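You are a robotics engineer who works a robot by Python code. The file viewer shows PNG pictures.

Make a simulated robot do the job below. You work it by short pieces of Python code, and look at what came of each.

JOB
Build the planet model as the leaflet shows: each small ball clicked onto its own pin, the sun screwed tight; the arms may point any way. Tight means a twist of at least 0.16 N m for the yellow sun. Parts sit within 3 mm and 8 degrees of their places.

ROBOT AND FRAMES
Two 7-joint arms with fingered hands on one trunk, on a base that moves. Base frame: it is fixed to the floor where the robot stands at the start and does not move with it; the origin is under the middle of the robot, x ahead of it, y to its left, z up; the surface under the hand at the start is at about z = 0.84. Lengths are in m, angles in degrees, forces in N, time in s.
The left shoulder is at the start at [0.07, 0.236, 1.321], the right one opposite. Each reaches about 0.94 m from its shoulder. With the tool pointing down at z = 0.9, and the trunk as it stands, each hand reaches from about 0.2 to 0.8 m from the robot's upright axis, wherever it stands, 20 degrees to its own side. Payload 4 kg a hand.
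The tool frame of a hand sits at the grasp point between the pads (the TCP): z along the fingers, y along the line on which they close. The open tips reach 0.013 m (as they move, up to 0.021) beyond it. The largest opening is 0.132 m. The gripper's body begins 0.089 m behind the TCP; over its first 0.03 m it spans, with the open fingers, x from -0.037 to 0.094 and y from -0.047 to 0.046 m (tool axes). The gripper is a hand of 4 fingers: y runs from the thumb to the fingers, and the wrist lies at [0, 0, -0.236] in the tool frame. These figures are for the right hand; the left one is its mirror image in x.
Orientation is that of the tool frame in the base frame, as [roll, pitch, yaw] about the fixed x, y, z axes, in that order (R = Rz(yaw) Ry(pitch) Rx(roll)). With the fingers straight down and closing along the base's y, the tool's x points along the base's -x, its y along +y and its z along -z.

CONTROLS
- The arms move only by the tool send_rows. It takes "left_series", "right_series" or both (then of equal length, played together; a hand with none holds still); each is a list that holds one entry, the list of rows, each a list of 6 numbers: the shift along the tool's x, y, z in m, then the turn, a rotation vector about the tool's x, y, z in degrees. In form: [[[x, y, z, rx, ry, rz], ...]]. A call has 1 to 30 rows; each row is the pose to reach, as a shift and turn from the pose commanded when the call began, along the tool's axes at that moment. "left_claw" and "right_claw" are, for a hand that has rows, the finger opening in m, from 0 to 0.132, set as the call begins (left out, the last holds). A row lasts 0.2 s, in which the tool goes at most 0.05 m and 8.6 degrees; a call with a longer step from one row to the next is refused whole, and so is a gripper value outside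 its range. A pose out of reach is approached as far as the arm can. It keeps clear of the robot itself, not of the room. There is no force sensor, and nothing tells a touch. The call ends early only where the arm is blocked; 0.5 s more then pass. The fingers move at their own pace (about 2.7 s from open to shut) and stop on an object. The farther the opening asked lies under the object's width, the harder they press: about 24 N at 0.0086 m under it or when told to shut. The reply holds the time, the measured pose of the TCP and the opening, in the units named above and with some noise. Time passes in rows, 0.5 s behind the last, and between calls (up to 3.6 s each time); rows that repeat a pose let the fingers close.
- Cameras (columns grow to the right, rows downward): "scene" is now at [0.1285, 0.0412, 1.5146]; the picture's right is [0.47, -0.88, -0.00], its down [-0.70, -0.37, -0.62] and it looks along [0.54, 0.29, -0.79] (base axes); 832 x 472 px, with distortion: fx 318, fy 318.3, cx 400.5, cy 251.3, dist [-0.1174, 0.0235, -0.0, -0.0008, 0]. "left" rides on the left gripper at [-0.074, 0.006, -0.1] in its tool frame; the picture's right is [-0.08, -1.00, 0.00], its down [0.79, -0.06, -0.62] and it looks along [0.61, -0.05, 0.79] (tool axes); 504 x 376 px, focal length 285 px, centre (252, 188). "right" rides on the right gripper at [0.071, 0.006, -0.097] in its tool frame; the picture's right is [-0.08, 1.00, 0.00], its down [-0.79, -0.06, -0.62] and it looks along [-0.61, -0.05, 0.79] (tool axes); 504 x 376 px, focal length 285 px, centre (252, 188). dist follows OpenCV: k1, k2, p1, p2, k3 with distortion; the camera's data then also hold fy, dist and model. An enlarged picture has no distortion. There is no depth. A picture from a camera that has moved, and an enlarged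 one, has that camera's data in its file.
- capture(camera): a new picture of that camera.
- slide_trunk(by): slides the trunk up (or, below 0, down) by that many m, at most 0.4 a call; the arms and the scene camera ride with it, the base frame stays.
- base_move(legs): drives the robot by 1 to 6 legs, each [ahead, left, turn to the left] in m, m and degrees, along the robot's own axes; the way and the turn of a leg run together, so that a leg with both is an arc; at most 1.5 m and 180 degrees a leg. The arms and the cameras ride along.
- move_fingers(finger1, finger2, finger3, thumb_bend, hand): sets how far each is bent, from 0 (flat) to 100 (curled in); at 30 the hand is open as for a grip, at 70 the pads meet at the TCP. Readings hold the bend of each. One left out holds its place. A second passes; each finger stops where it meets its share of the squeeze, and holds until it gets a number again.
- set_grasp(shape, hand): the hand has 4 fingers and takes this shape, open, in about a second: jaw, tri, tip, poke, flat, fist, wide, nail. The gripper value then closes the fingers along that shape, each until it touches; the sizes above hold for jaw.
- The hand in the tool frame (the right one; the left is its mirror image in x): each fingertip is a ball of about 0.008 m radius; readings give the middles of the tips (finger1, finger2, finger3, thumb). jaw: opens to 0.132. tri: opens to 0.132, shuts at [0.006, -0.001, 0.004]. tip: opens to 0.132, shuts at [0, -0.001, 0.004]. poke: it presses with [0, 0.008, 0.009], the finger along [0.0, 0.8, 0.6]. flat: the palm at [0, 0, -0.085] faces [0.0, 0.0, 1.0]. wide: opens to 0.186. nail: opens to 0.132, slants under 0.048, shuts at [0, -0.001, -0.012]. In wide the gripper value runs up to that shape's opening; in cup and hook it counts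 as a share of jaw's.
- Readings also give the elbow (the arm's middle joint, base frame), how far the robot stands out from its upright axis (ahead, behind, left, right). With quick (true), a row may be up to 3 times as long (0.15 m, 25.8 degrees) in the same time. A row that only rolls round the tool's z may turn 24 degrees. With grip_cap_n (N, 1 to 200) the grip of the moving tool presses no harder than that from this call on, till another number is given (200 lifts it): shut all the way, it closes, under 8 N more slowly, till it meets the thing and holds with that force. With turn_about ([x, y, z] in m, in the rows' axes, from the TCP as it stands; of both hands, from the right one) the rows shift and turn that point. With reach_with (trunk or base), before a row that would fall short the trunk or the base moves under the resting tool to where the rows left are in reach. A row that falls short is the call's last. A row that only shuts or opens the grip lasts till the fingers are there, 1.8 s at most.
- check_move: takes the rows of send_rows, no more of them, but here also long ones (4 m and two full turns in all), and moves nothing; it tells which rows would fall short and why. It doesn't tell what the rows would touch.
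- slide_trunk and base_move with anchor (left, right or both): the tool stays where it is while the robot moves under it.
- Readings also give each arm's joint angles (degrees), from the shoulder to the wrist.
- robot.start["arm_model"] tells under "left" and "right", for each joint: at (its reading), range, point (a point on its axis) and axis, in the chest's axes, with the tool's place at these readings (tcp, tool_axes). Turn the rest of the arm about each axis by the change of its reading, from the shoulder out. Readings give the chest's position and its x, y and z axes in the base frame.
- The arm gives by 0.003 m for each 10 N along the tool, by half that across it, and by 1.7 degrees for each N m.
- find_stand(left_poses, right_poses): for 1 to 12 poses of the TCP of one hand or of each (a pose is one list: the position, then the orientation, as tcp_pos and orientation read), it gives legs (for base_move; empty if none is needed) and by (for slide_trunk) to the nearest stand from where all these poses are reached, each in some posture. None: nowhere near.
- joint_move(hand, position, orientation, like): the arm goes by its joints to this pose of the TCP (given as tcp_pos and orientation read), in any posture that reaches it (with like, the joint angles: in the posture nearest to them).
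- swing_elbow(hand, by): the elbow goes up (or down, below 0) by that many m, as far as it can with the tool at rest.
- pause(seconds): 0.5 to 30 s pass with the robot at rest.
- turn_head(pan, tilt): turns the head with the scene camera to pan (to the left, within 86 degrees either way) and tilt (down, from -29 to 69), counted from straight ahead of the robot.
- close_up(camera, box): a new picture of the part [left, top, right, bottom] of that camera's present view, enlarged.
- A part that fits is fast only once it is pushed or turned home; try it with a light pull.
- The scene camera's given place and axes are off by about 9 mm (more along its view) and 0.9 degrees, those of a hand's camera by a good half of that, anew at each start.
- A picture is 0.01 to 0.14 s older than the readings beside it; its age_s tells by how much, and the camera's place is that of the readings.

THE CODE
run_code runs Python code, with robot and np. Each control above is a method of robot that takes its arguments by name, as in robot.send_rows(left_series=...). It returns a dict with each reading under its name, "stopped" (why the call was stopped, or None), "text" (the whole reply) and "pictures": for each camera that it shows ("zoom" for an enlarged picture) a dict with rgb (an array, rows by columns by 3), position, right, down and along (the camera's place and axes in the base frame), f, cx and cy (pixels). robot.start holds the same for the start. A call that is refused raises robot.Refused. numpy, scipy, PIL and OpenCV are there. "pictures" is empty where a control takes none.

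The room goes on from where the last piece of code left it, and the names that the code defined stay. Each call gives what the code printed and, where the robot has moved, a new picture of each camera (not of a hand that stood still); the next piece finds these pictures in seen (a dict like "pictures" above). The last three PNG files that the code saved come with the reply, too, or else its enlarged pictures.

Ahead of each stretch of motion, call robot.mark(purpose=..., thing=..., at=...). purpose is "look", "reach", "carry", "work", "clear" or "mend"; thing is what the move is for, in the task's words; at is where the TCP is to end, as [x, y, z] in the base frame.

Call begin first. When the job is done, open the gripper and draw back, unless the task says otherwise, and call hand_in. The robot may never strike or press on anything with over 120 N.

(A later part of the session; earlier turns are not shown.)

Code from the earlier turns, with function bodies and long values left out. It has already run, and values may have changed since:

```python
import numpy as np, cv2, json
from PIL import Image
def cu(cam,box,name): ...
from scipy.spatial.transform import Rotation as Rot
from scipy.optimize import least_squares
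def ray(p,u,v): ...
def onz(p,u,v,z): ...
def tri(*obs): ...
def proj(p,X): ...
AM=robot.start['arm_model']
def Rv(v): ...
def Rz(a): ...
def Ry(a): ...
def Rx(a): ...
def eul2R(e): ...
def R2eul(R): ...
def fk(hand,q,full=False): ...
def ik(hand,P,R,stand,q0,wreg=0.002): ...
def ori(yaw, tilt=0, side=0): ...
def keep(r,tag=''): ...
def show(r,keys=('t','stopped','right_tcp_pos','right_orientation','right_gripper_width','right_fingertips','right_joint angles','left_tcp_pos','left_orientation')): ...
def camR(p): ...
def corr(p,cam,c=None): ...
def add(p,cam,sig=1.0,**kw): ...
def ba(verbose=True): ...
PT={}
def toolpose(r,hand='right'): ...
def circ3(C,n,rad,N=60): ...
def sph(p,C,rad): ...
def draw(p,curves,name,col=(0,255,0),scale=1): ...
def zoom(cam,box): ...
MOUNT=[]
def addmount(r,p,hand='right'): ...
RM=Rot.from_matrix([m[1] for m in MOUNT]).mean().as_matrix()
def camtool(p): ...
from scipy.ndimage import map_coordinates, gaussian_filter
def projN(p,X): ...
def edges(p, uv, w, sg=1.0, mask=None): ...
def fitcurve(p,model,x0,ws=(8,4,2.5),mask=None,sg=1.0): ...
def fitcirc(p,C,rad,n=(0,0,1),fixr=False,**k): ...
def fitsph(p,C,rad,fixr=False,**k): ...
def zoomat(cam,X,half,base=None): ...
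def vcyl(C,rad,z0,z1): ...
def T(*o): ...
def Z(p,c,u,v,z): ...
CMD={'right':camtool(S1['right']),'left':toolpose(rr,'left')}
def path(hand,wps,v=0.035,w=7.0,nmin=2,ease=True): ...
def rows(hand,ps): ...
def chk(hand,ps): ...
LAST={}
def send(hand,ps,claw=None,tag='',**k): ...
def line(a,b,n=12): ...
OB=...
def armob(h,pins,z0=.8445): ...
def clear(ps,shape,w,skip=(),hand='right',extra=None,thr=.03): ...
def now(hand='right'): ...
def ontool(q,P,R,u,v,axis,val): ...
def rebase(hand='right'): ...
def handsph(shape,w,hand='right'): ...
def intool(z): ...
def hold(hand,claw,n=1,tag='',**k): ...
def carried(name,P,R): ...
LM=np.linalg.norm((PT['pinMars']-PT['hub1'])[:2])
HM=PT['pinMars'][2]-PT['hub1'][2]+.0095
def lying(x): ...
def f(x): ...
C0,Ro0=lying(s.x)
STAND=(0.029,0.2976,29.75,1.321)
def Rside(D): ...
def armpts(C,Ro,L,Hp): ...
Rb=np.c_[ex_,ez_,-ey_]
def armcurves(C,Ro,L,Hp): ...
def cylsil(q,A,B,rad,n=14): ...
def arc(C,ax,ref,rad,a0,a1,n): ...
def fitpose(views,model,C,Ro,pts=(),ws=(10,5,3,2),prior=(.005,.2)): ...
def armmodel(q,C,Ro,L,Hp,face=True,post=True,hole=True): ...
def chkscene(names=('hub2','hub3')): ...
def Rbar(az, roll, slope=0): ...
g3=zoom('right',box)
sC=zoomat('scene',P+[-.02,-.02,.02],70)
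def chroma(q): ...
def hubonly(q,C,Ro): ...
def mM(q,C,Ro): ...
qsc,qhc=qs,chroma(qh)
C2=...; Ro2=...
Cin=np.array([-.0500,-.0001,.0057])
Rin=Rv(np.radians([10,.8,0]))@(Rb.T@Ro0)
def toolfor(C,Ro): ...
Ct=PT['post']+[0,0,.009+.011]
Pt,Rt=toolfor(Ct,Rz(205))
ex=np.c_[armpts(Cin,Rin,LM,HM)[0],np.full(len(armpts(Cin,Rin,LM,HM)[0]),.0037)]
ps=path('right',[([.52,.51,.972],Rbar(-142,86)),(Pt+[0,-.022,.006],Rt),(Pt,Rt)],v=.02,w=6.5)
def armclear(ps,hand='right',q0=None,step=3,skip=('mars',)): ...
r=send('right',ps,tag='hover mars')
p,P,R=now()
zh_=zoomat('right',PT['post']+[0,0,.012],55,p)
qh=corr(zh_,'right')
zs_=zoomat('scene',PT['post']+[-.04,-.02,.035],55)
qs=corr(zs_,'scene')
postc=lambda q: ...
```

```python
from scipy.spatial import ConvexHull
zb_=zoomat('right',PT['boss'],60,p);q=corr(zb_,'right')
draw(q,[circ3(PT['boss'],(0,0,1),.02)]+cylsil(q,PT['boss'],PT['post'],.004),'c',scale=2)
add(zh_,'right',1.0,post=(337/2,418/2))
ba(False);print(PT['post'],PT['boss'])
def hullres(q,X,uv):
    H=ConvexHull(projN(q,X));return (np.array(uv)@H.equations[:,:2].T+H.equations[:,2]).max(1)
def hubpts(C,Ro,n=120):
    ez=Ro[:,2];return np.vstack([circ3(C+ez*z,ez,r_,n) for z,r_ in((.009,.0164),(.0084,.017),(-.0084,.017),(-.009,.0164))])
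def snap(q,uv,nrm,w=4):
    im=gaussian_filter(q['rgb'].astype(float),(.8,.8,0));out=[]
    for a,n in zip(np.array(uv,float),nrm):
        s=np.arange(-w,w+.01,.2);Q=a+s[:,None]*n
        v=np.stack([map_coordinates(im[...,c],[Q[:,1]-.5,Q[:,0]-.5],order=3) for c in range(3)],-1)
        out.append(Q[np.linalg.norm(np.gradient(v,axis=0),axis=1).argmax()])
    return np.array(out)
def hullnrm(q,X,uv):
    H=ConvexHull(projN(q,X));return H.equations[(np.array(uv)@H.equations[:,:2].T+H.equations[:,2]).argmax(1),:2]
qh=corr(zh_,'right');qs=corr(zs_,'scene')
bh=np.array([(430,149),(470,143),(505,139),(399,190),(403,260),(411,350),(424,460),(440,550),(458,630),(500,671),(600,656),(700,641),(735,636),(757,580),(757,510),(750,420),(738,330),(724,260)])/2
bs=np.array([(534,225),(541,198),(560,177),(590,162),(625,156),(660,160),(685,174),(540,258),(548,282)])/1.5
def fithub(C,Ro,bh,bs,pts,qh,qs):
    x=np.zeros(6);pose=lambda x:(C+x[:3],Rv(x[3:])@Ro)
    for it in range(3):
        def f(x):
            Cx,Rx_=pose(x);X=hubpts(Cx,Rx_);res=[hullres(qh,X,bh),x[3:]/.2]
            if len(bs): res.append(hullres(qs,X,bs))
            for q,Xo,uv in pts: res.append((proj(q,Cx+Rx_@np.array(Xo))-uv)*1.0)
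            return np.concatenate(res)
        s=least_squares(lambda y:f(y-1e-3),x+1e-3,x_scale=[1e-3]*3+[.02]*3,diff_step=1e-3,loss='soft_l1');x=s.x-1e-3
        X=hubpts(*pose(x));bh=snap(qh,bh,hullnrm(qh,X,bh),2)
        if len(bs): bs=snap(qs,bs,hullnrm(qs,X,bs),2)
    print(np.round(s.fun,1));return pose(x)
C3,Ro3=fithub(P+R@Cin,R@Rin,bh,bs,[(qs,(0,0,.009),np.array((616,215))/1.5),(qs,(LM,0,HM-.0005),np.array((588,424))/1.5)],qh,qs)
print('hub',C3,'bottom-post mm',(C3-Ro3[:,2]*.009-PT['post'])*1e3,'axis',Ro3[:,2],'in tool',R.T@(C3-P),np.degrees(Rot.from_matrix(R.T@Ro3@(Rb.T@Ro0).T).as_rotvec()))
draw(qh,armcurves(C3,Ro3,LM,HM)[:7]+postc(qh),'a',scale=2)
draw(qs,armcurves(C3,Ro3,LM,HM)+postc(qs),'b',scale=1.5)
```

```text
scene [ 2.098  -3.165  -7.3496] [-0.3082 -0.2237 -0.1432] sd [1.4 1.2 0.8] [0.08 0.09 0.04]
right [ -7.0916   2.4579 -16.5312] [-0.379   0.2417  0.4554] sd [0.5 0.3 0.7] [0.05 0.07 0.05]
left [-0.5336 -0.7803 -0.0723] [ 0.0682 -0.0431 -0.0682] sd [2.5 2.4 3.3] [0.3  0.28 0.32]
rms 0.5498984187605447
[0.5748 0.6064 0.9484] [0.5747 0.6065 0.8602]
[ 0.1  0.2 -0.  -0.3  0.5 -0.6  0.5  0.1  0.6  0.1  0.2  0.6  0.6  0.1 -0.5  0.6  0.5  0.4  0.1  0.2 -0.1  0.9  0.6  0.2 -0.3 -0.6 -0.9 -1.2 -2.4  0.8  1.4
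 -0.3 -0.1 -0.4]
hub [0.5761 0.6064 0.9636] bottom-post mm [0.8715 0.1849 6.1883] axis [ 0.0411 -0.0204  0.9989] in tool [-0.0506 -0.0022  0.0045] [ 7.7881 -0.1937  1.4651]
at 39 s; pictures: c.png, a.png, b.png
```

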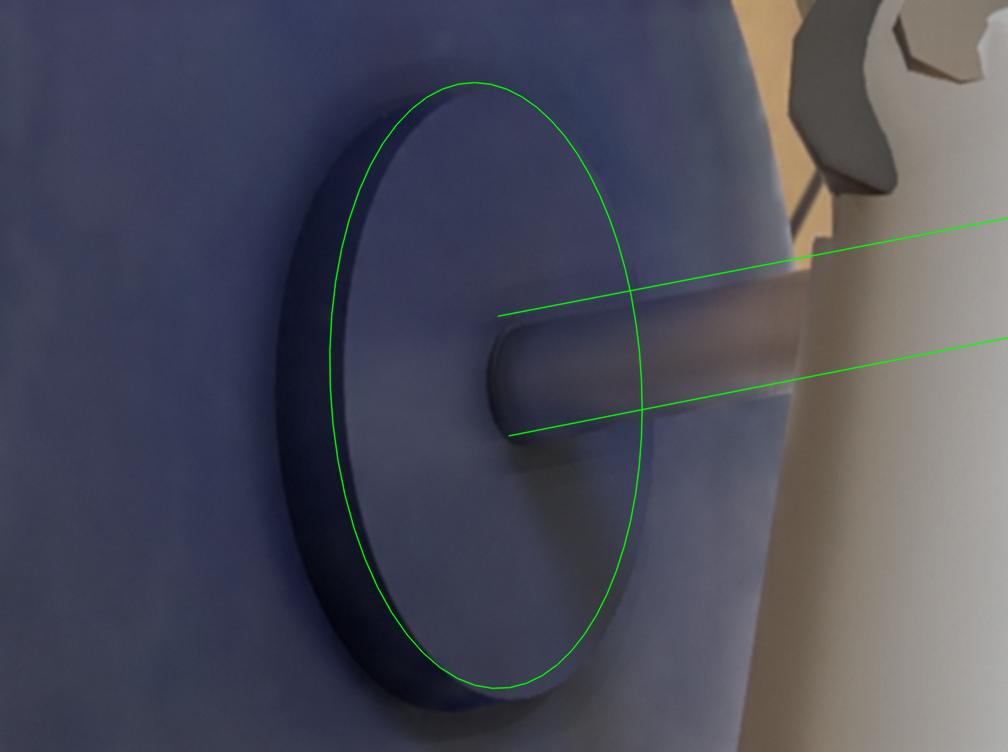

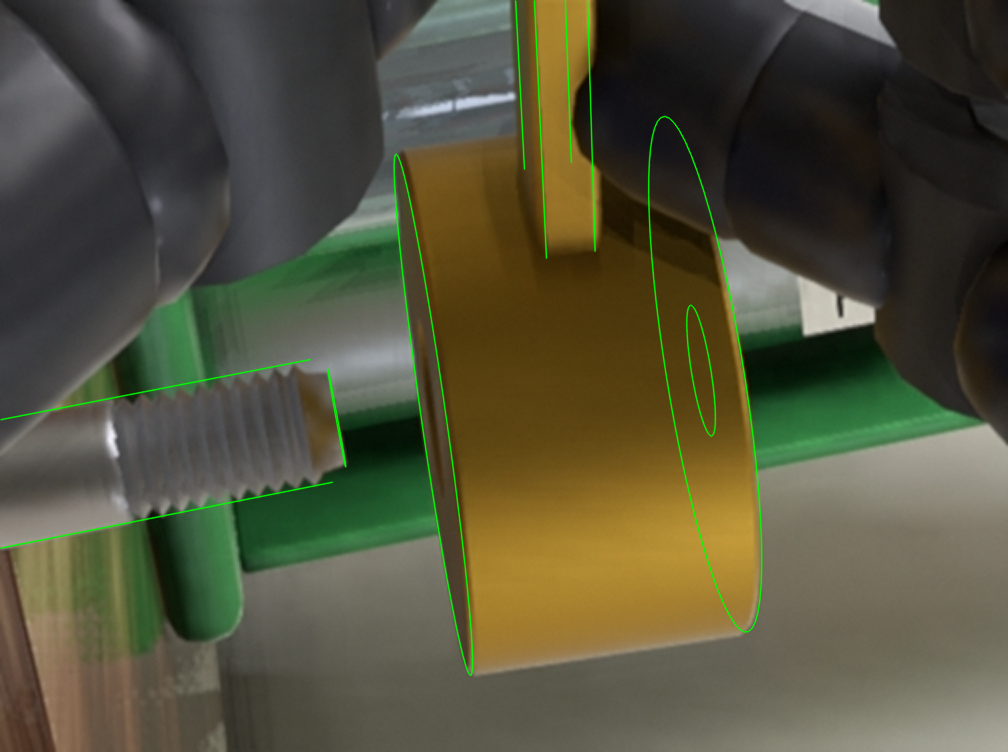

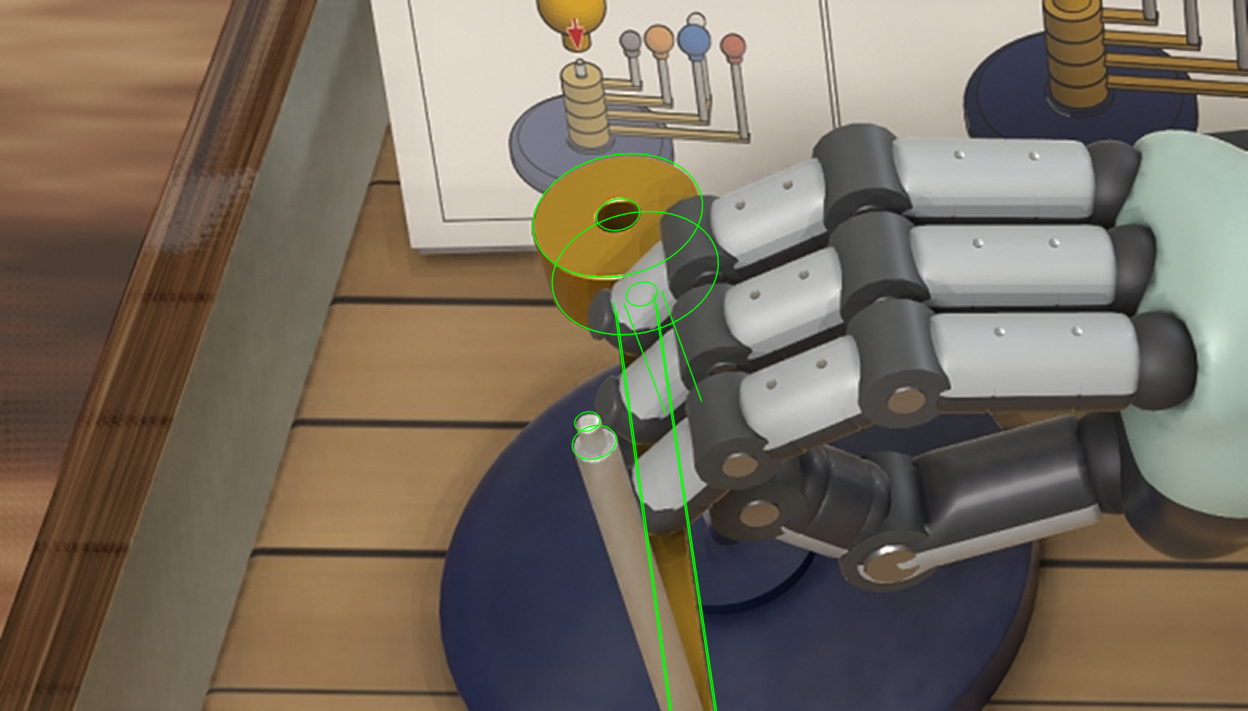

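```python
Cin=R.T@(C3-P);Rin=R.T@Ro3
az=np.degrees(np.arctan2(Ro3[1,0],Ro3[0,0]));print(az)
rebase()
Pt,Rt=toolfor(PT['post']+[0,0,.009+.002],Rz(az))
r=send('right',path('right',[(Pt,Rt)],v=.002,w=1.2),tag='align mars')
p,P,R=now()
def look_mars():
    global qh,qs
    zh_=zoomat('right',PT['post']+[0,0,.008],55,p);qh=corr(zh_,'right')
    zs_=zoomat('scene',PT['post']+[-.04,-.02,.035],55);qs=corr(zs_,'scene')
    C,Ro=P+R@Cin,R@Rin
    print('pred bottom-post mm',(C-Ro[:,2]*.009-PT['post'])*1e3,'axis',Ro[:,2])
    draw(qh,armcurves(C,Ro,LM,HM)[:7]+postc(qh),'a',scale=2)
    draw(qs,armcurves(C,Ro,LM,HM)+postc(qs),'b',scale=1.5)
look_mars()
```

```text
-155.74539324010985
align mars t 40.7 stopped None | cmd [0.5307 0.5812 0.9597] read-cmd mm [-0.3  0.6  2.6] deg [ 0.2   0.06 -0.04] w 0.0003
   cam-cmd mm [-0.37 -0.41  1.89] deg [0.29 0.01 0.04]
   tips [[0.0244, 0.0067, 0.0049], [-0.0005, 0.0074, 0.0048], [-0.0232, 0.007, 0.0031], [-0.0002, -0.0089, 0.0032]] q [36.8, 29.1, -53.3, 63.9, -39.7, 54.4, 20.7]
now [0.5303 0.5808 0.9616] cam-cmd mm [-0.37 -0.41  1.89] deg [0.29 0.01 0.04] age 0.035
pred bottom-post mm [-0.3946 -0.3354  4.0119] axis [ 0.0002 -0.005   1.    ]
at 41 s; pictures: scene, right, a.png, b.png
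```

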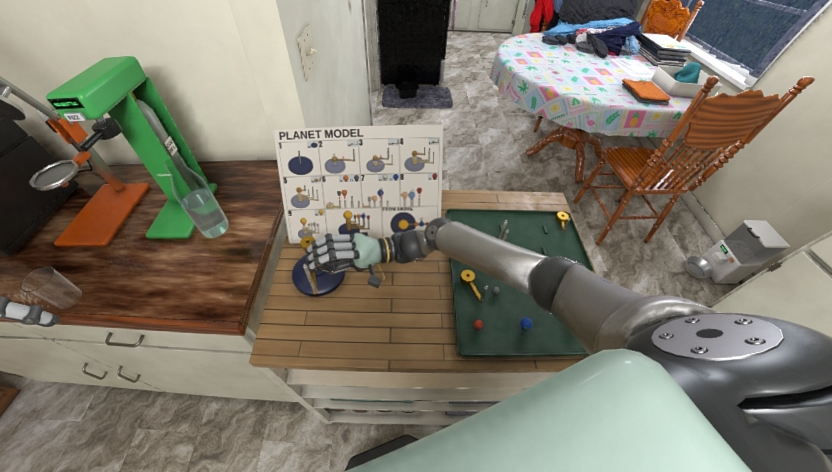

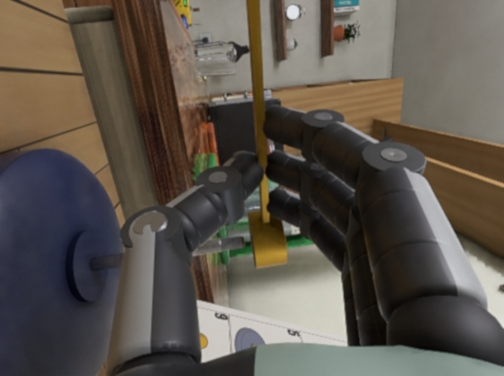

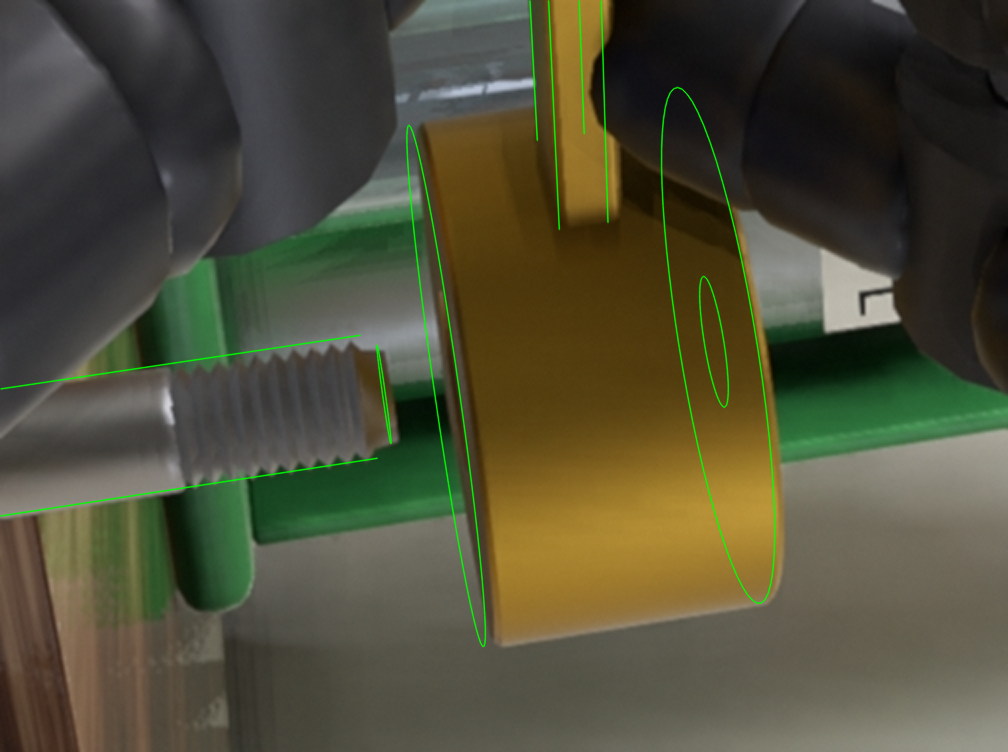

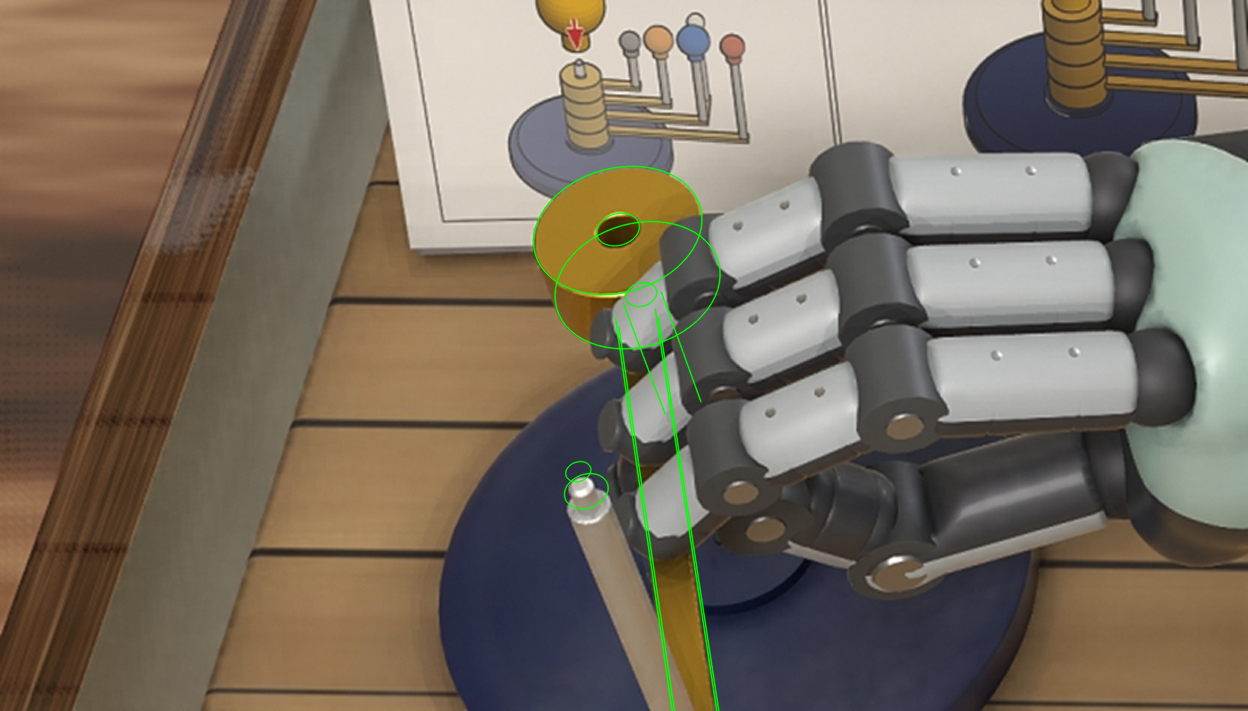

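```python
bh=np.array([(450,120),(490,114),(525,108),(420,160),(424,230),(433,320),(447,430),(464,520),(483,605),(525,642),(620,626),(720,611),(757,605),(781,550),(780,480),(773,390),(760,300),(745,230)])/2
bs=np.array([(535,240),(542,213),(561,190),(591,174),(625,168),(660,172),(686,187),(541,273),(550,298)])/1.5
C3,Ro3=fithub(P+R@Cin,R@Rin,bh,bs,[(qs,(0,0,.009),np.array((617,230))/1.5),(qs,(LM,0,HM-.0005),np.array((581,487))/1.5)],qh,qs)
print('bottom-post mm',(C3-Ro3[:,2]*.009-PT['post'])*1e3,'axis',Ro3[:,2])
print('post seen-pred px',np.array([391,396])/2-proj(qh,PT['post']))
```

```text
[-0.5 -0.3  0.1 -0.7 -0.2 -0.3  0.3 -0.   0.3 -0.1  0.2  0.1  0.4  0.7  0.4  1.3 -1.7 -1.   0.  -0.1 -0.   0.7  0.3 -0.4 -0.8 -1.1 -1.4 -1.9 -1.3  4.9  1.2
 -0.9  0.   0. ]
bottom-post mm [-0.3443 -0.5735  4.5962] axis [-0.0132 -0.0129  0.9998]
post seen-pred px [3.5322 0.8833]
at 41 s; pictures: none, as the robot has not moved
```

```python
Cin=R.T@(C3-P);Rin=R.T@Ro3
rebase();P0,R0=CMD['right']
d=np.array([.0004,.0006,0])
ps=[(P0+d+[0,0,-z],R0) for z in(.001,.003,.005,.007,.009,.012,.015)]
r=send('right',ps,tag='thread mars')
p,P,R=now();look_mars()
```

```text
thread mars t 42.6 stopped None | cmd [0.5307 0.5814 0.9466] read-cmd mm [1.4 0.7 1.8] deg [0.05 0.   0.02] w 0.0003
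   cam-cmd mm [-1.56 -0.38  0.17] deg [-0.07 -0.04  0.03]
   tips [[0.0244, 0.0067, 0.0049], [-0.0005, 0.0074, 0.0048], [-0.0232, 0.007, 0.0031], [-0.0002, -0.0089, 0.0032]] q [37.9, 27.7, -55.7, 59.8, -39.3, 56.8, 19.1]
now [0.5292 0.581  0.9468] cam-cmd mm [-1.56 -0.38  0.17] deg [-0.07 -0.04  0.03] age 0.02
pred bottom-post mm [ -1.5117  -0.34   -10.2409] axis [-0.0139 -0.0117  0.9998]
at 43 s; pictures: scene, right, a.png, b.png
```

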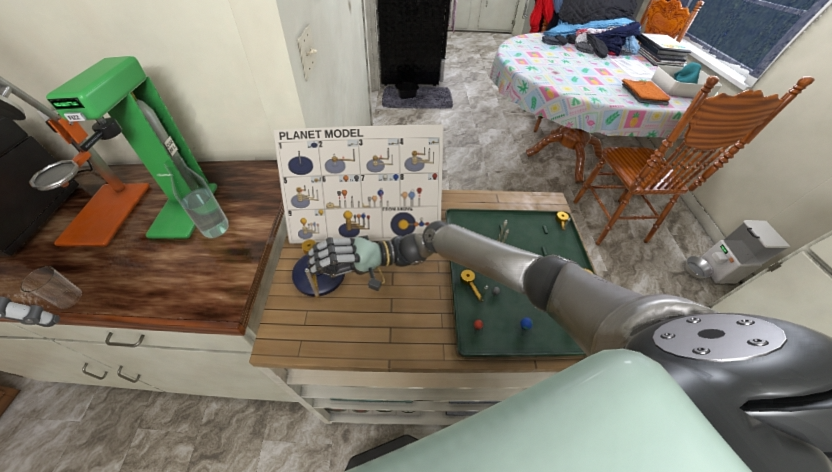

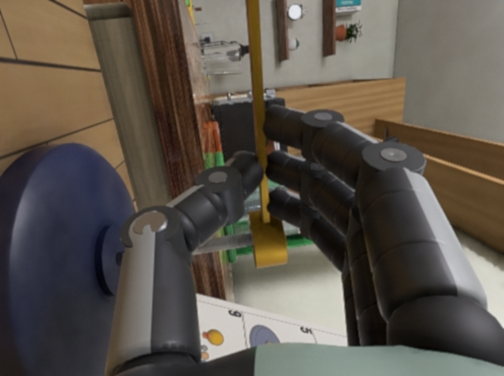

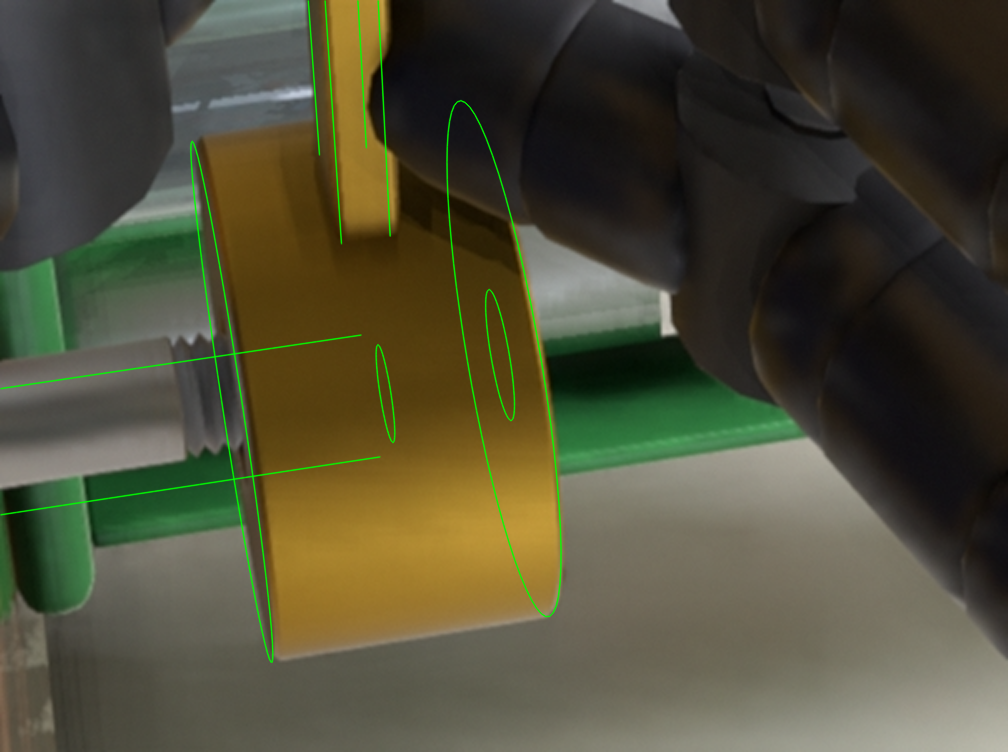

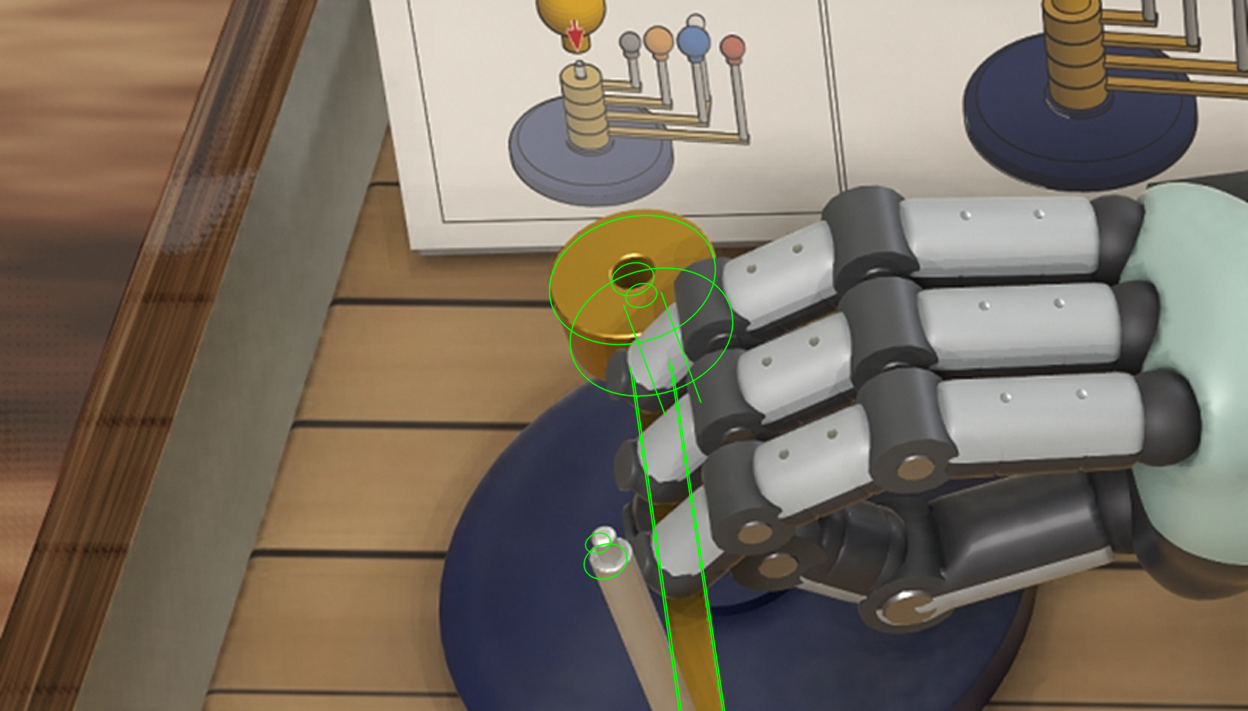

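```python
P0,R0=CMD['right']
r=send('right',path('right',[(P0+[0,0,-.017],R0)],v=.006),tag='slide mars')
p,P,R=now()
zh_=zoomat('right',PT['post']+[0,0,-.02],70,p);Image.fromarray(zh_['rgb']).save('a.png')
P0,R0=CMD['right'];Tt=np.array([0,-.0157,.0035]);T0=P0+R0@Tt
barc=P0+R0@(Cin+Rin[:,0]*.0505);print('thumb',T0,'bar',barc)
def thumbat(z,droll,back=0):
    R_=R0@Rx(droll);zd=R0[:,2]*[1,1,0];zd/=np.linalg.norm(zd)
    return np.r_[barc[:2],z]-zd*back-R_@Tt,R_
wp=[thumbat(.909,12),thumbat(.888,34),thumbat(.8715,48)]
ps=path('right',wp,v=.01,w=6)
OB['disc']=(np.array([[PT['post'][0]+r_*np.cos(a),PT['post'][1]+r_*np.sin(a),.8545-.005*(r_/.06)**2] for r_ in np.linspace(.02,.06,9) for a in np.linspace(0,2*np.pi,60)]),.002)
clear(ps,'jaw',.012,skip=('mars',));chk('right',ps);armclear(ps,skip=('mars','disc'));print(R2eul(ps[-1][1]),ps[-1][1][:,2])
```

```text
slide mars t 43.8 stopped None | cmd [0.5307 0.5814 0.9296] read-cmd mm [1.3 1.9 8.1] deg [ 0.93 -0.26  0.04] w 0.0
   cam-cmd mm [0.12 1.42 5.92] deg [ 0.98 -0.26  0.01]
   tips [[0.0237, 0.0079, 0.005], [-0.0006, 0.0093, 0.0067], [-0.0232, 0.0104, 0.0051], [-0.0007, -0.0063, 0.0032]] q [38.9, 26.1, -58.1, 55.6, -38.4, 59.9, 17.6]
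now [0.5309 0.5828 0.9355] cam-cmd mm [0.12 1.42 5.92] deg [ 0.98 -0.26  0.01] age 0.021
thumb [0.5288 0.5867 0.9146] bar [0.5286 0.5857 0.9291]
clearances {'post': (0.0151, 5.5, (-0.023, 0.033, -0.016)), 'disc': (0.0086, 9.0, (0.0, -0.016, 0.004))}
10 rows: every row is in reach
right fingertips at the last pose, as now bent (base frame): [[0.501, 0.591, 0.888], [0.521, 0.602, 0.889], [0.542, 0.611, 0.891], [0.527, 0.591, 0.879]]
[ 39.  27. -59.  56. -39.  57.  18.] elb [0.46 0.12 1.08] j5 [0.628 0.314 0.962] j6 [0.628 0.368 0.905] venus 0.054
[ 40.  32. -58.  70. -41.  37.  24.] elb [0.47 0.09 1.1 ] j5 [0.627 0.315 1.015] j6 [0.624 0.372 0.962] venus 0.087
[ 45.  33. -62.  77. -46.  18.  30.] elb [0.49 0.1  1.12] j5 [0.621 0.34  1.063] j6 [0.611 0.397 1.011] post 0.088
[ 50.  31. -65.  79. -51.   6.  35.] elb [0.5  0.12 1.13] j5 [0.613 0.372 1.093] j6 [0.596 0.426 1.038] post 0.072
[ 50.  31. -65.  79. -51.   6.  35.] elb [0.5  0.12 1.13] j5 [0.613 0.372 1.093] j6 [0.596 0.426 1.038] post 0.072
[ 129.9453    1.5815 -155.6176] [-0.3004  0.7056 -0.6418]
at 44 s; pictures: scene, right, a.png
```

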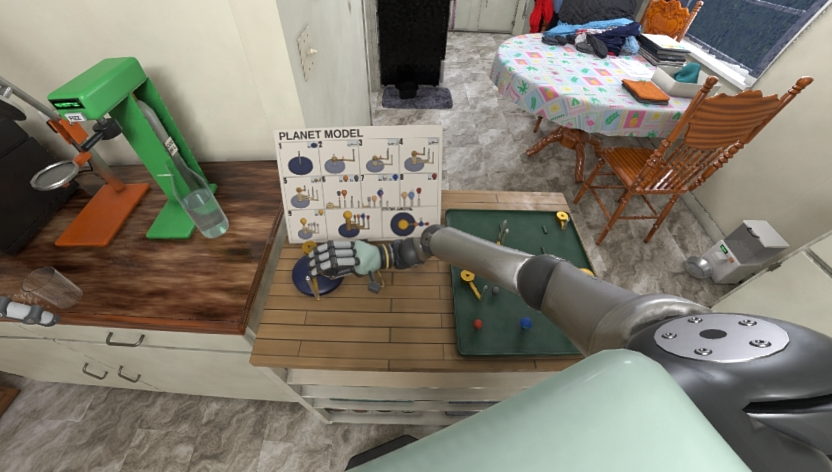

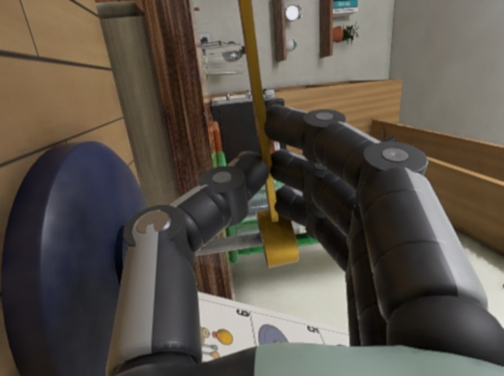

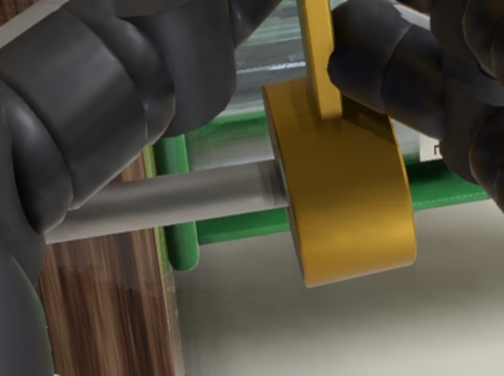

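```python
zh_=zoomat('right',PT['post']+[0,0,-.012],50,p);qh=corr(zh_,'right')
zs_=zoomat('scene',PT['post']+[-.04,-.02,.015],55);qs=corr(zs_,'scene')
draw(qh,postc(qh),'a',scale=2)
draw(qs,postc(qs)+[circ3([*PT['post'][:2],.8495],(0,0,1),.063)],'b',scale=1.5)
zs2=zoomat('scene',PT['post']+[0,0,.0],16);draw(corr(zs2,'scene'),postc(corr(zs2,'scene')),'c')
```

```text
at 44 s; pictures: a.png, b.png, c.png
```

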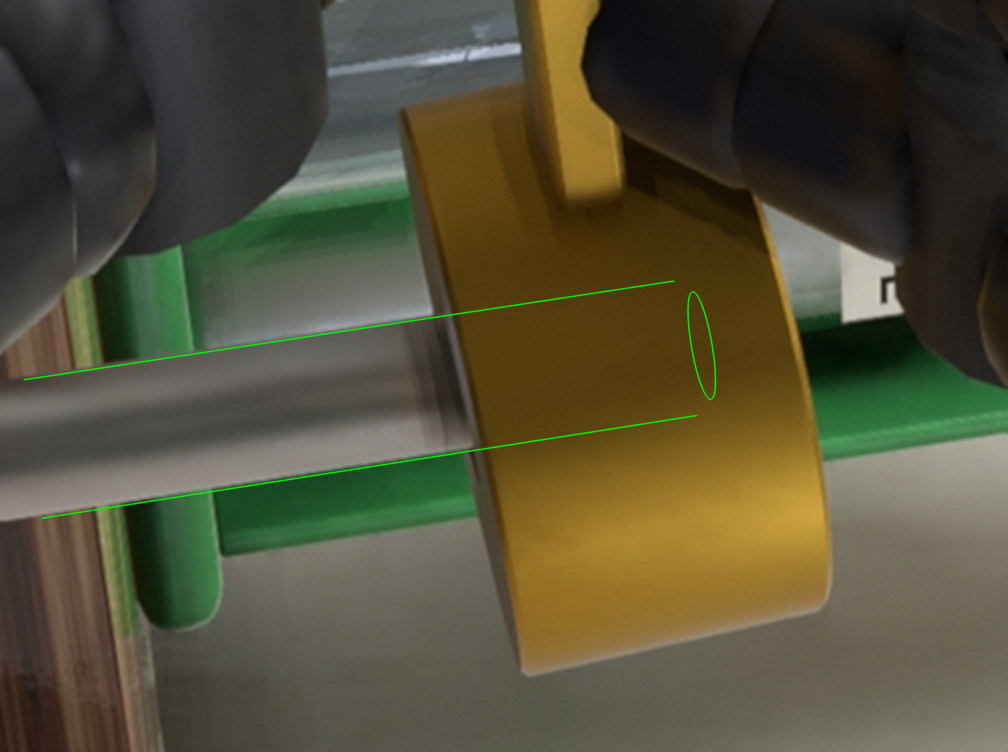

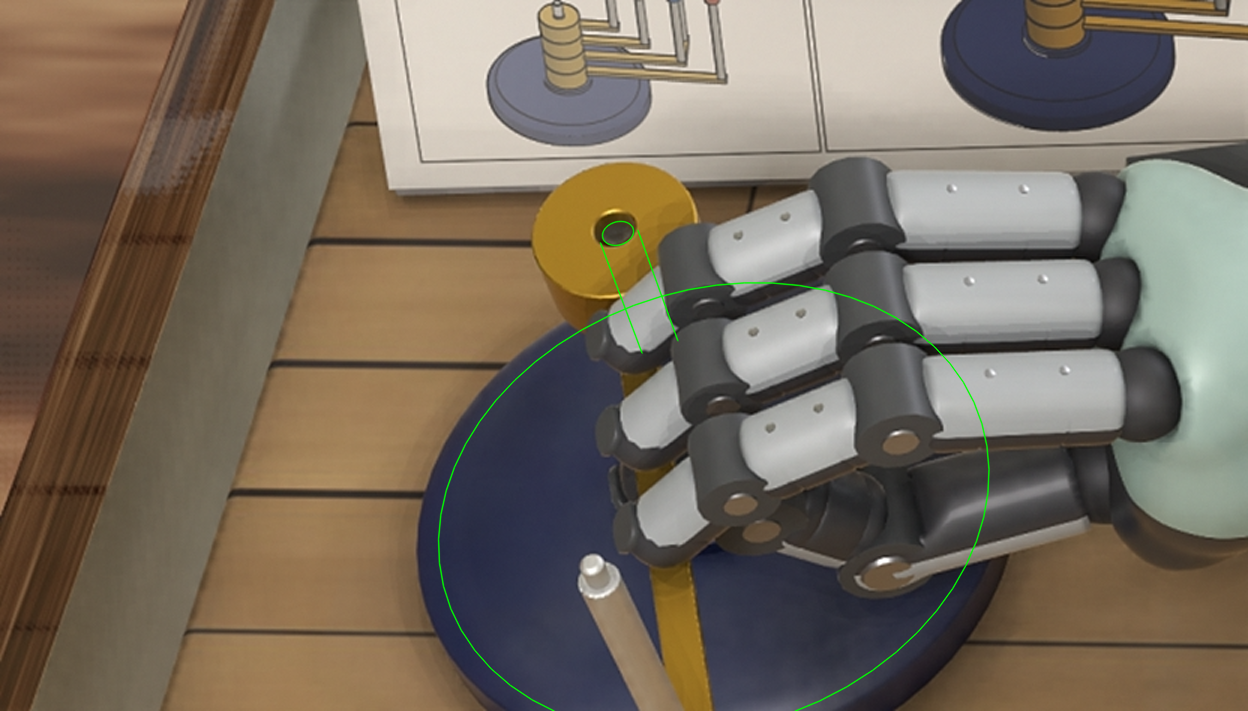

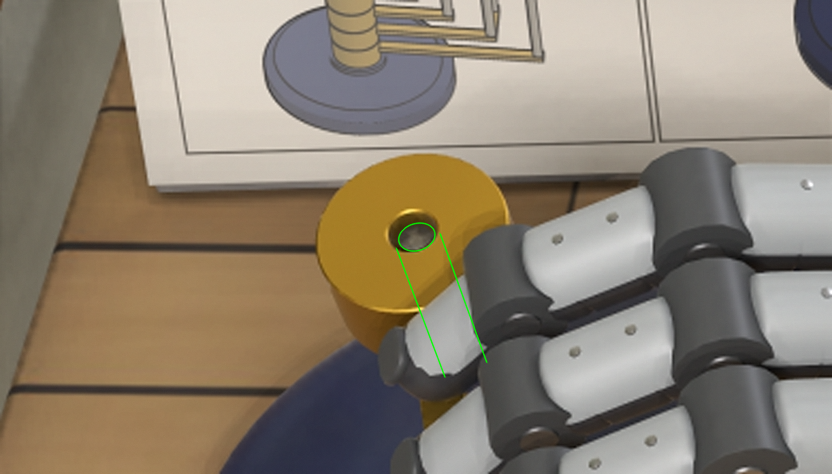

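```python
OB['disc']=(np.array([[PT['post'][0]+r_*np.cos(a),PT['post'][1]+r_*np.sin(a),.8545-.005*(r_/.066)**2] for r_ in np.linspace(.02,.066,10) for a in np.linspace(0,2*np.pi,60)]),.002)
robot.mark(purpose='mend',thing='longest arm, canted on the post',at=[0.527,0.591,0.88])
up=[(P0+[0,0,z],R0) for z in(.007,.013,.017,.0185,.0185)]
CMDs=CMD['right'];CMD['right']=up[-1]
dn=path('right',[thumbat(.922,4),thumbat(.909,14)],v=.006,w=4);CMD['right']=CMDs
r=send('right',up+dn,claw=.012,tag='ride down 1')
p,P,R=now()
zh_=zoomat('right',PT['post']+[0,0,-.025],70,p);Image.fromarray(zh_['rgb']).save('a.png')
```

```text
ride down 1 t 46.5 stopped None | cmd [0.529  0.5838 0.925 ] read-cmd mm [ 0.3  0.3 -0.5] deg [ 0.02  0.32 -0.18] w 0.0121
   cam-cmd mm [ 1.31  0.65 -0.81] deg [-0.07  0.31 -0.22]
   tips [[0.0229, 0.0134, 0.0058], [-0.0003, 0.0148, 0.005], [-0.0231, 0.0135, 0.005], [-0.0002, -0.0156, 0.0037]] q [38.7, 31.4, -55.9, 68.3, -41.5, 40.7, 22.4]
now [0.5303 0.5845 0.9242] cam-cmd mm [ 1.31  0.65 -0.81] deg [-0.07  0.31 -0.22] age 0.023
at 46 s; pictures: scene, right, a.png
```

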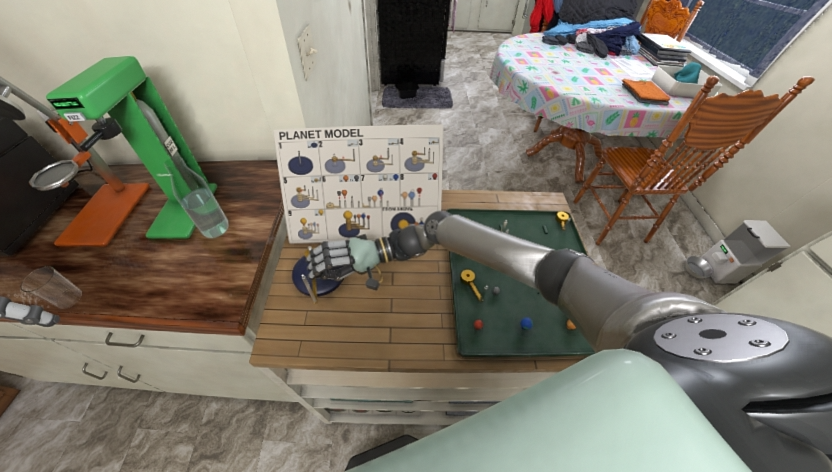

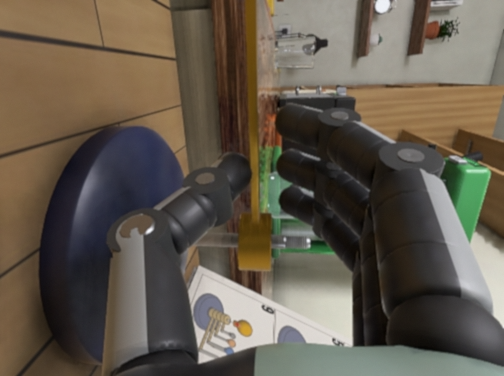

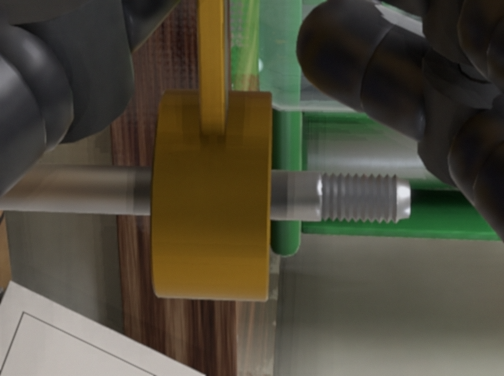

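```python
robot.mark(purpose='carry',thing='longest arm onto the post',at=[0.527,0.591,0.88])
ps=path('right',[thumbat(.888,34),thumbat(.8715,48)],v=.009,w=6)
r=send('right',ps,tag='ride down 2')
p,P,R=now()
zh_=zoomat('right',PT['boss']+[0,0,.02],90,p);Image.fromarray(zh_['rgb']).save('a.png')
```

```text
ride down 2 t 48.6 stopped None | cmd [0.5252 0.5923 0.8858] read-cmd mm [ 1.8  0.8 -0.2] deg [0.01 0.09 0.02] w 0.0118
   cam-cmd mm [-0.23  0.16 -1.17] deg [-0.09  0.1   0.22]
   tips [[0.0229, 0.0134, 0.0058], [-0.0003, 0.0148, 0.005], [-0.0231, 0.0135, 0.005], [-0.0002, -0.0156, 0.0037]] q [49.4, 31.3, -63.2, 79.6, -52.5, 5.4, 34.4]
now [0.525  0.5925 0.8846] cam-cmd mm [-0.23  0.16 -1.17] deg [-0.09  0.1   0.22] age 0.025
at 49 s; pictures: scene, right, a.png
```

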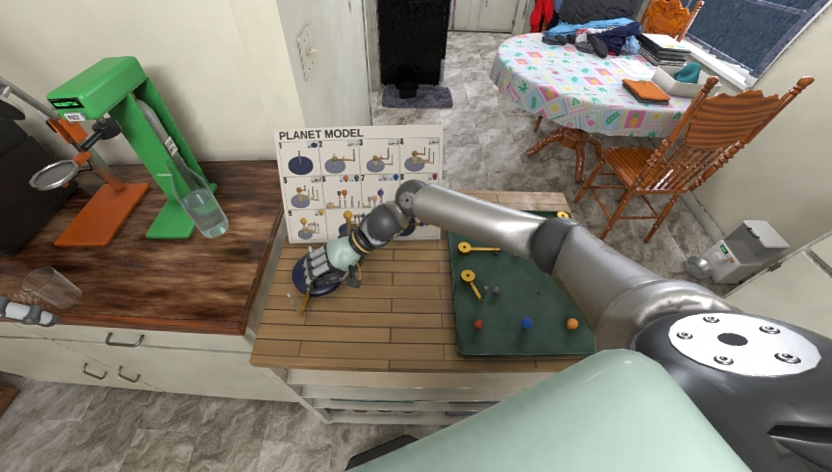

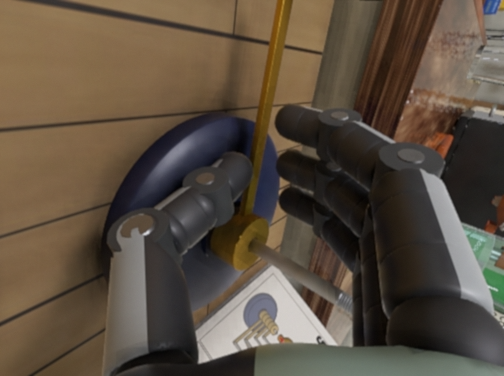

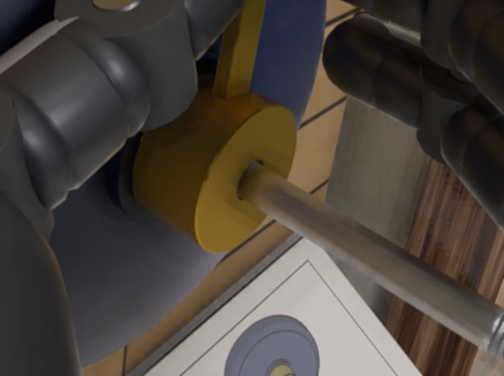

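```python
Mt=np.array([m[0] for m in MOUNT]);print('mount mean',Mt.mean(0),'sd',Mt.std(0))
RMm=Rot.from_matrix([m[1] for m in MOUNT]).mean();print('rot sd',np.degrees((Rot.from_matrix([m[1] for m in MOUNT])*RMm.inv()).as_rotvec()).std(0),np.degrees((RMm*Rot.from_matrix(RM).inv()).as_rotvec()))
def rebase(hand='right',K=.4,r=None):
    r=r or LAST['r'];P1,R1=toolpose(r,hand);Pc,Rc=CMD[hand]
    if hand=='right':
        P2,R2=camtool(robot.capture(camera='right')['pictures']['right']);P1=(P1+P2)/2;R1=Rot.from_matrix([R1,R2]).mean().as_matrix()
    CMD[hand]=(Pc+K*(P1-Pc),Rv(K*Rot.from_matrix(R1@Rc.T).as_rotvec())@Rc)
OB['mars']=armpts(np.r_[PT['post'][:2],.8692],Rz(197),LM,HM)
rebase();P0,R0=CMD['right'];zd=R0[:,2]*[1,1,0];zd/=np.linalg.norm(zd)
Rg=ori(57);H=PT['hub2'];Pg=np.r_[H[:2],.861]
robot.mark(purpose='clear',thing='longest arm',at=[float(x) for x in P0-zd*.04])
ps1=path('right',[(P0-zd*.02+[0,0,.002],R0),(P0-zd*.05+[0,0,.02],R0)],v=.015)
clear(ps1,'jaw',.012)
r=send('right',ps1,tag='withdraw')
robot.mark(purpose='reach',thing='second arm (step 3)',at=[float(x) for x in Pg])
Rmid=Rot.from_matrix([R0,Rg]).mean([.4,.6]).as_matrix()
ps=path('right',[([.61,.39,.96],Rmid),(Pg+[-.006,.008,.05],Rg)],v=.035)
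clear(ps,'jaw',.05,thr=.05);chk('right',ps);armclear(ps,skip=('disc',))
zs_=zoomat('scene',PT['post']+[-.05,-.02,-.04],60);Image.fromarray(zs_['rgb']).save('a.png')
```

```text
mount mean [ 0.0717  0.0058 -0.0965] sd [0.0012 0.001  0.0007]
rot sd [0.0663 0.0942 0.0775] [ 0.0473  0.0417 -0.0311]
clearances {'mars': (0.0007, 0.0, (0.0, -0.016, 0.004)), 'post': (0.0149, 0.5, (-0.023, 0.033, -0.016)), 'disc': (0.0081, 0.0, (0.0, -0.016, 0.004))}
withdraw t 50.0 stopped None | cmd [0.5452 0.5465 0.9055] read-cmd mm [ 0.6 -0.1  0.4] deg [ 0.02  0.05 -0.03] w 0.0118
   cam-cmd mm [ 0.29 -0.25  0.05] deg [ 0.05 -0.01  0.11]
   tips [[0.0229, 0.0134, 0.0058], [-0.0003, 0.0148, 0.005], [-0.0231, 0.0135, 0.005], [-0.0002, -0.0156, 0.0037]] q [49.1, 38.1, -60.8, 84.3, -55.0, 8.3, 34.8]
clearances {'post': (0.028, 0.0, (-0.023, 0.033, 0.005)), 'disc': (0.0284, 0.0, (0.0, -0.035, 0.004)), 'earth': (0.0356, 12.0, (0.0, -0.035, 0.004)), 'venus': (0.0445, 12.0, (0.023, 0.033, 0.005))}
13 rows: every row is in reach
right fingertips at the last pose, as now bent (base frame): [[0.663, 0.236, 0.905], [0.676, 0.255, 0.906], [0.689, 0.274, 0.906], [0.7, 0.239, 0.908]]
[ 50.  38. -61.  84. -57.   8.  35.] elb [0.51 0.08 1.15] j5 [0.635 0.325 1.126] j6 [0.62  0.376 1.068] leaflet 0.131
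[ 61.  44. -64.  88. -72.   6.  31.] elb [0.53 0.06 1.2 ] j5 [0.655 0.31  1.212] j6 [0.641 0.346 1.144] leaflet 0.148
[ 70.  47. -70.  89. -84.   2.  23.] elb [0.54 0.05 1.24] j5 [0.668 0.298 1.259] j6 [0.656 0.318 1.184] leaflet 0.15
[ 76.  51. -82.  87. -84.  -2.  12.] elb [0.54 0.03 1.27] j5 [0.683 0.267 1.253] j6 [0.675 0.276 1.175] leaflet 0.128
[ 76.  53. -86.  83. -82.  -8.   2.] elb [0.53 0.02 1.27] j5 [0.697 0.242 1.225] j6 [0.688 0.247 1.147] leaflet 0.11
[ 76.  53. -86.  83. -82.  -8.   2.] elb [0.53 0.02 1.27] j5 [0.697 0.242 1.225] j6 [0.688 0.247 1.147] leaflet 0.11
at 50 s; pictures: scene, right, a.png
```

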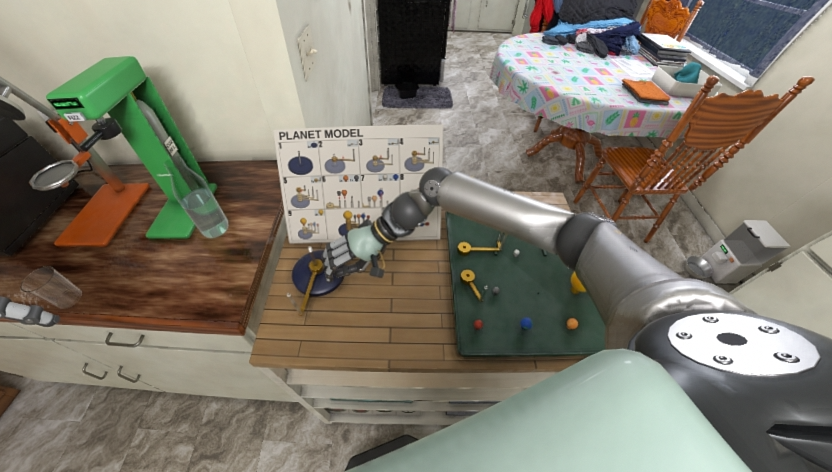

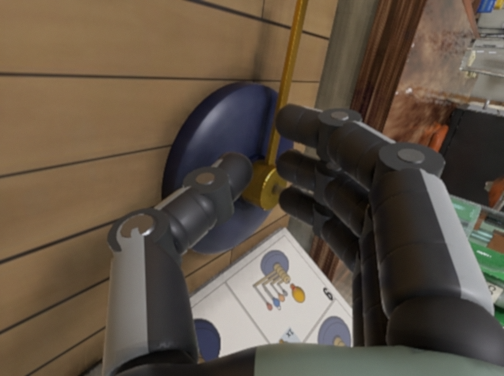

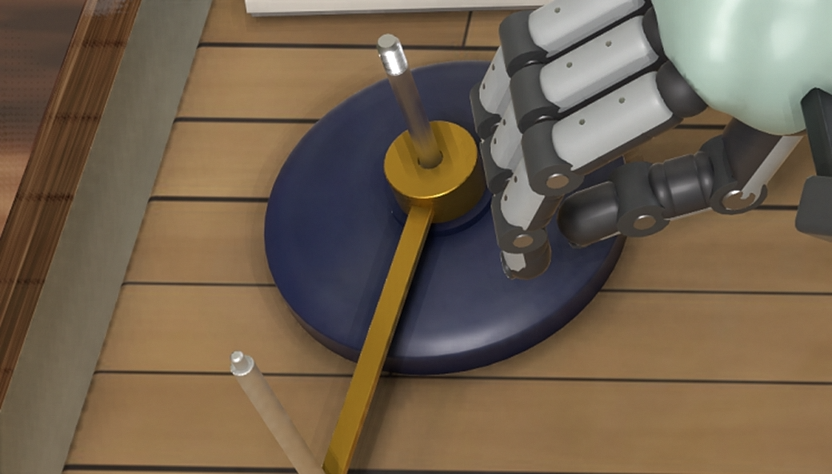

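```python
q=corr(zs_,'scene')
def onaxis(q,u,v,xy):
    o,d=ray(q,u,v);t=((np.array(xy)-o[:2])@d[:2])/(d[:2]@d[:2]);X=o+t*d;return X
o=fitcirc(q,[*PT['post'][:2],.8782],.0168,ws=(8,4,2));print(o)
print('hub top',onaxis(q,*proj(q,o[0]),PT['post'][:2]),'post top',onaxis(q,388,40,PT['post'][:2]),'pin',onz(q,236,355,.8692+HM-.0005))
pm=onz(q,236,355,.8692+HM-.0005)-PT['post'];print(np.degrees(np.arctan2(pm[1],pm[0])),np.linalg.norm(pm[:2]))
r=send('right',ps,claw=.05,tag='to hub2')
p,P,R=now()
z=zoomat('right',PT['hub2'],50,p);q=corr(z,'right')
o=fitcirc(q,PT['hub2'],.0169,fixr=True,ws=(20,8,3));print(PT['hub2'],o,'tool',R.T@(o[0]-P))
draw(q,[circ3(o[0],(0,0,1),.0169)],'a')
```

```text
(array([0.5748, 0.6065, 0.8782]), np.float64(0.01700489080388166), (68, 90, 0.3))
hub top [0.5748 0.6064 0.8783] post top [0.575  0.6061 0.9487] pin [0.4397 0.6045 0.968 ]
-179.22087463163325 0.13518382070475865
to hub2 t 53.1 stopped None | cmd [0.6881 0.2473 0.911 ] read-cmd mm [-1.1 -0.6 -2.5] deg [-0.06  0.28 -0.1 ] w 0.0496
   cam-cmd mm [-0.92 -0.06 -1.65] deg [-0.11  0.31 -0.04]
   tips [[0.0231, 0.0333, 0.0058], [0.0004, 0.0331, 0.0052], [-0.0226, 0.0337, 0.0057], [-0.0002, -0.0336, 0.0029]] q [92.0, 52.7, -109.8, 87.3, -71.8, 2.2, 7.6]
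now [0.6872 0.2472 0.9094] cam-cmd mm [-0.92 -0.06 -1.65] deg [-0.11  0.31 -0.04] age 0.029
[0.6941 0.2393 0.8638] (array([0.6938, 0.2396, 0.864 ]), 0.0169, (84, 90, 0.27)) tool [ 0.0026 -0.0098  0.0453]
at 53 s; pictures: scene, right, a.png
```

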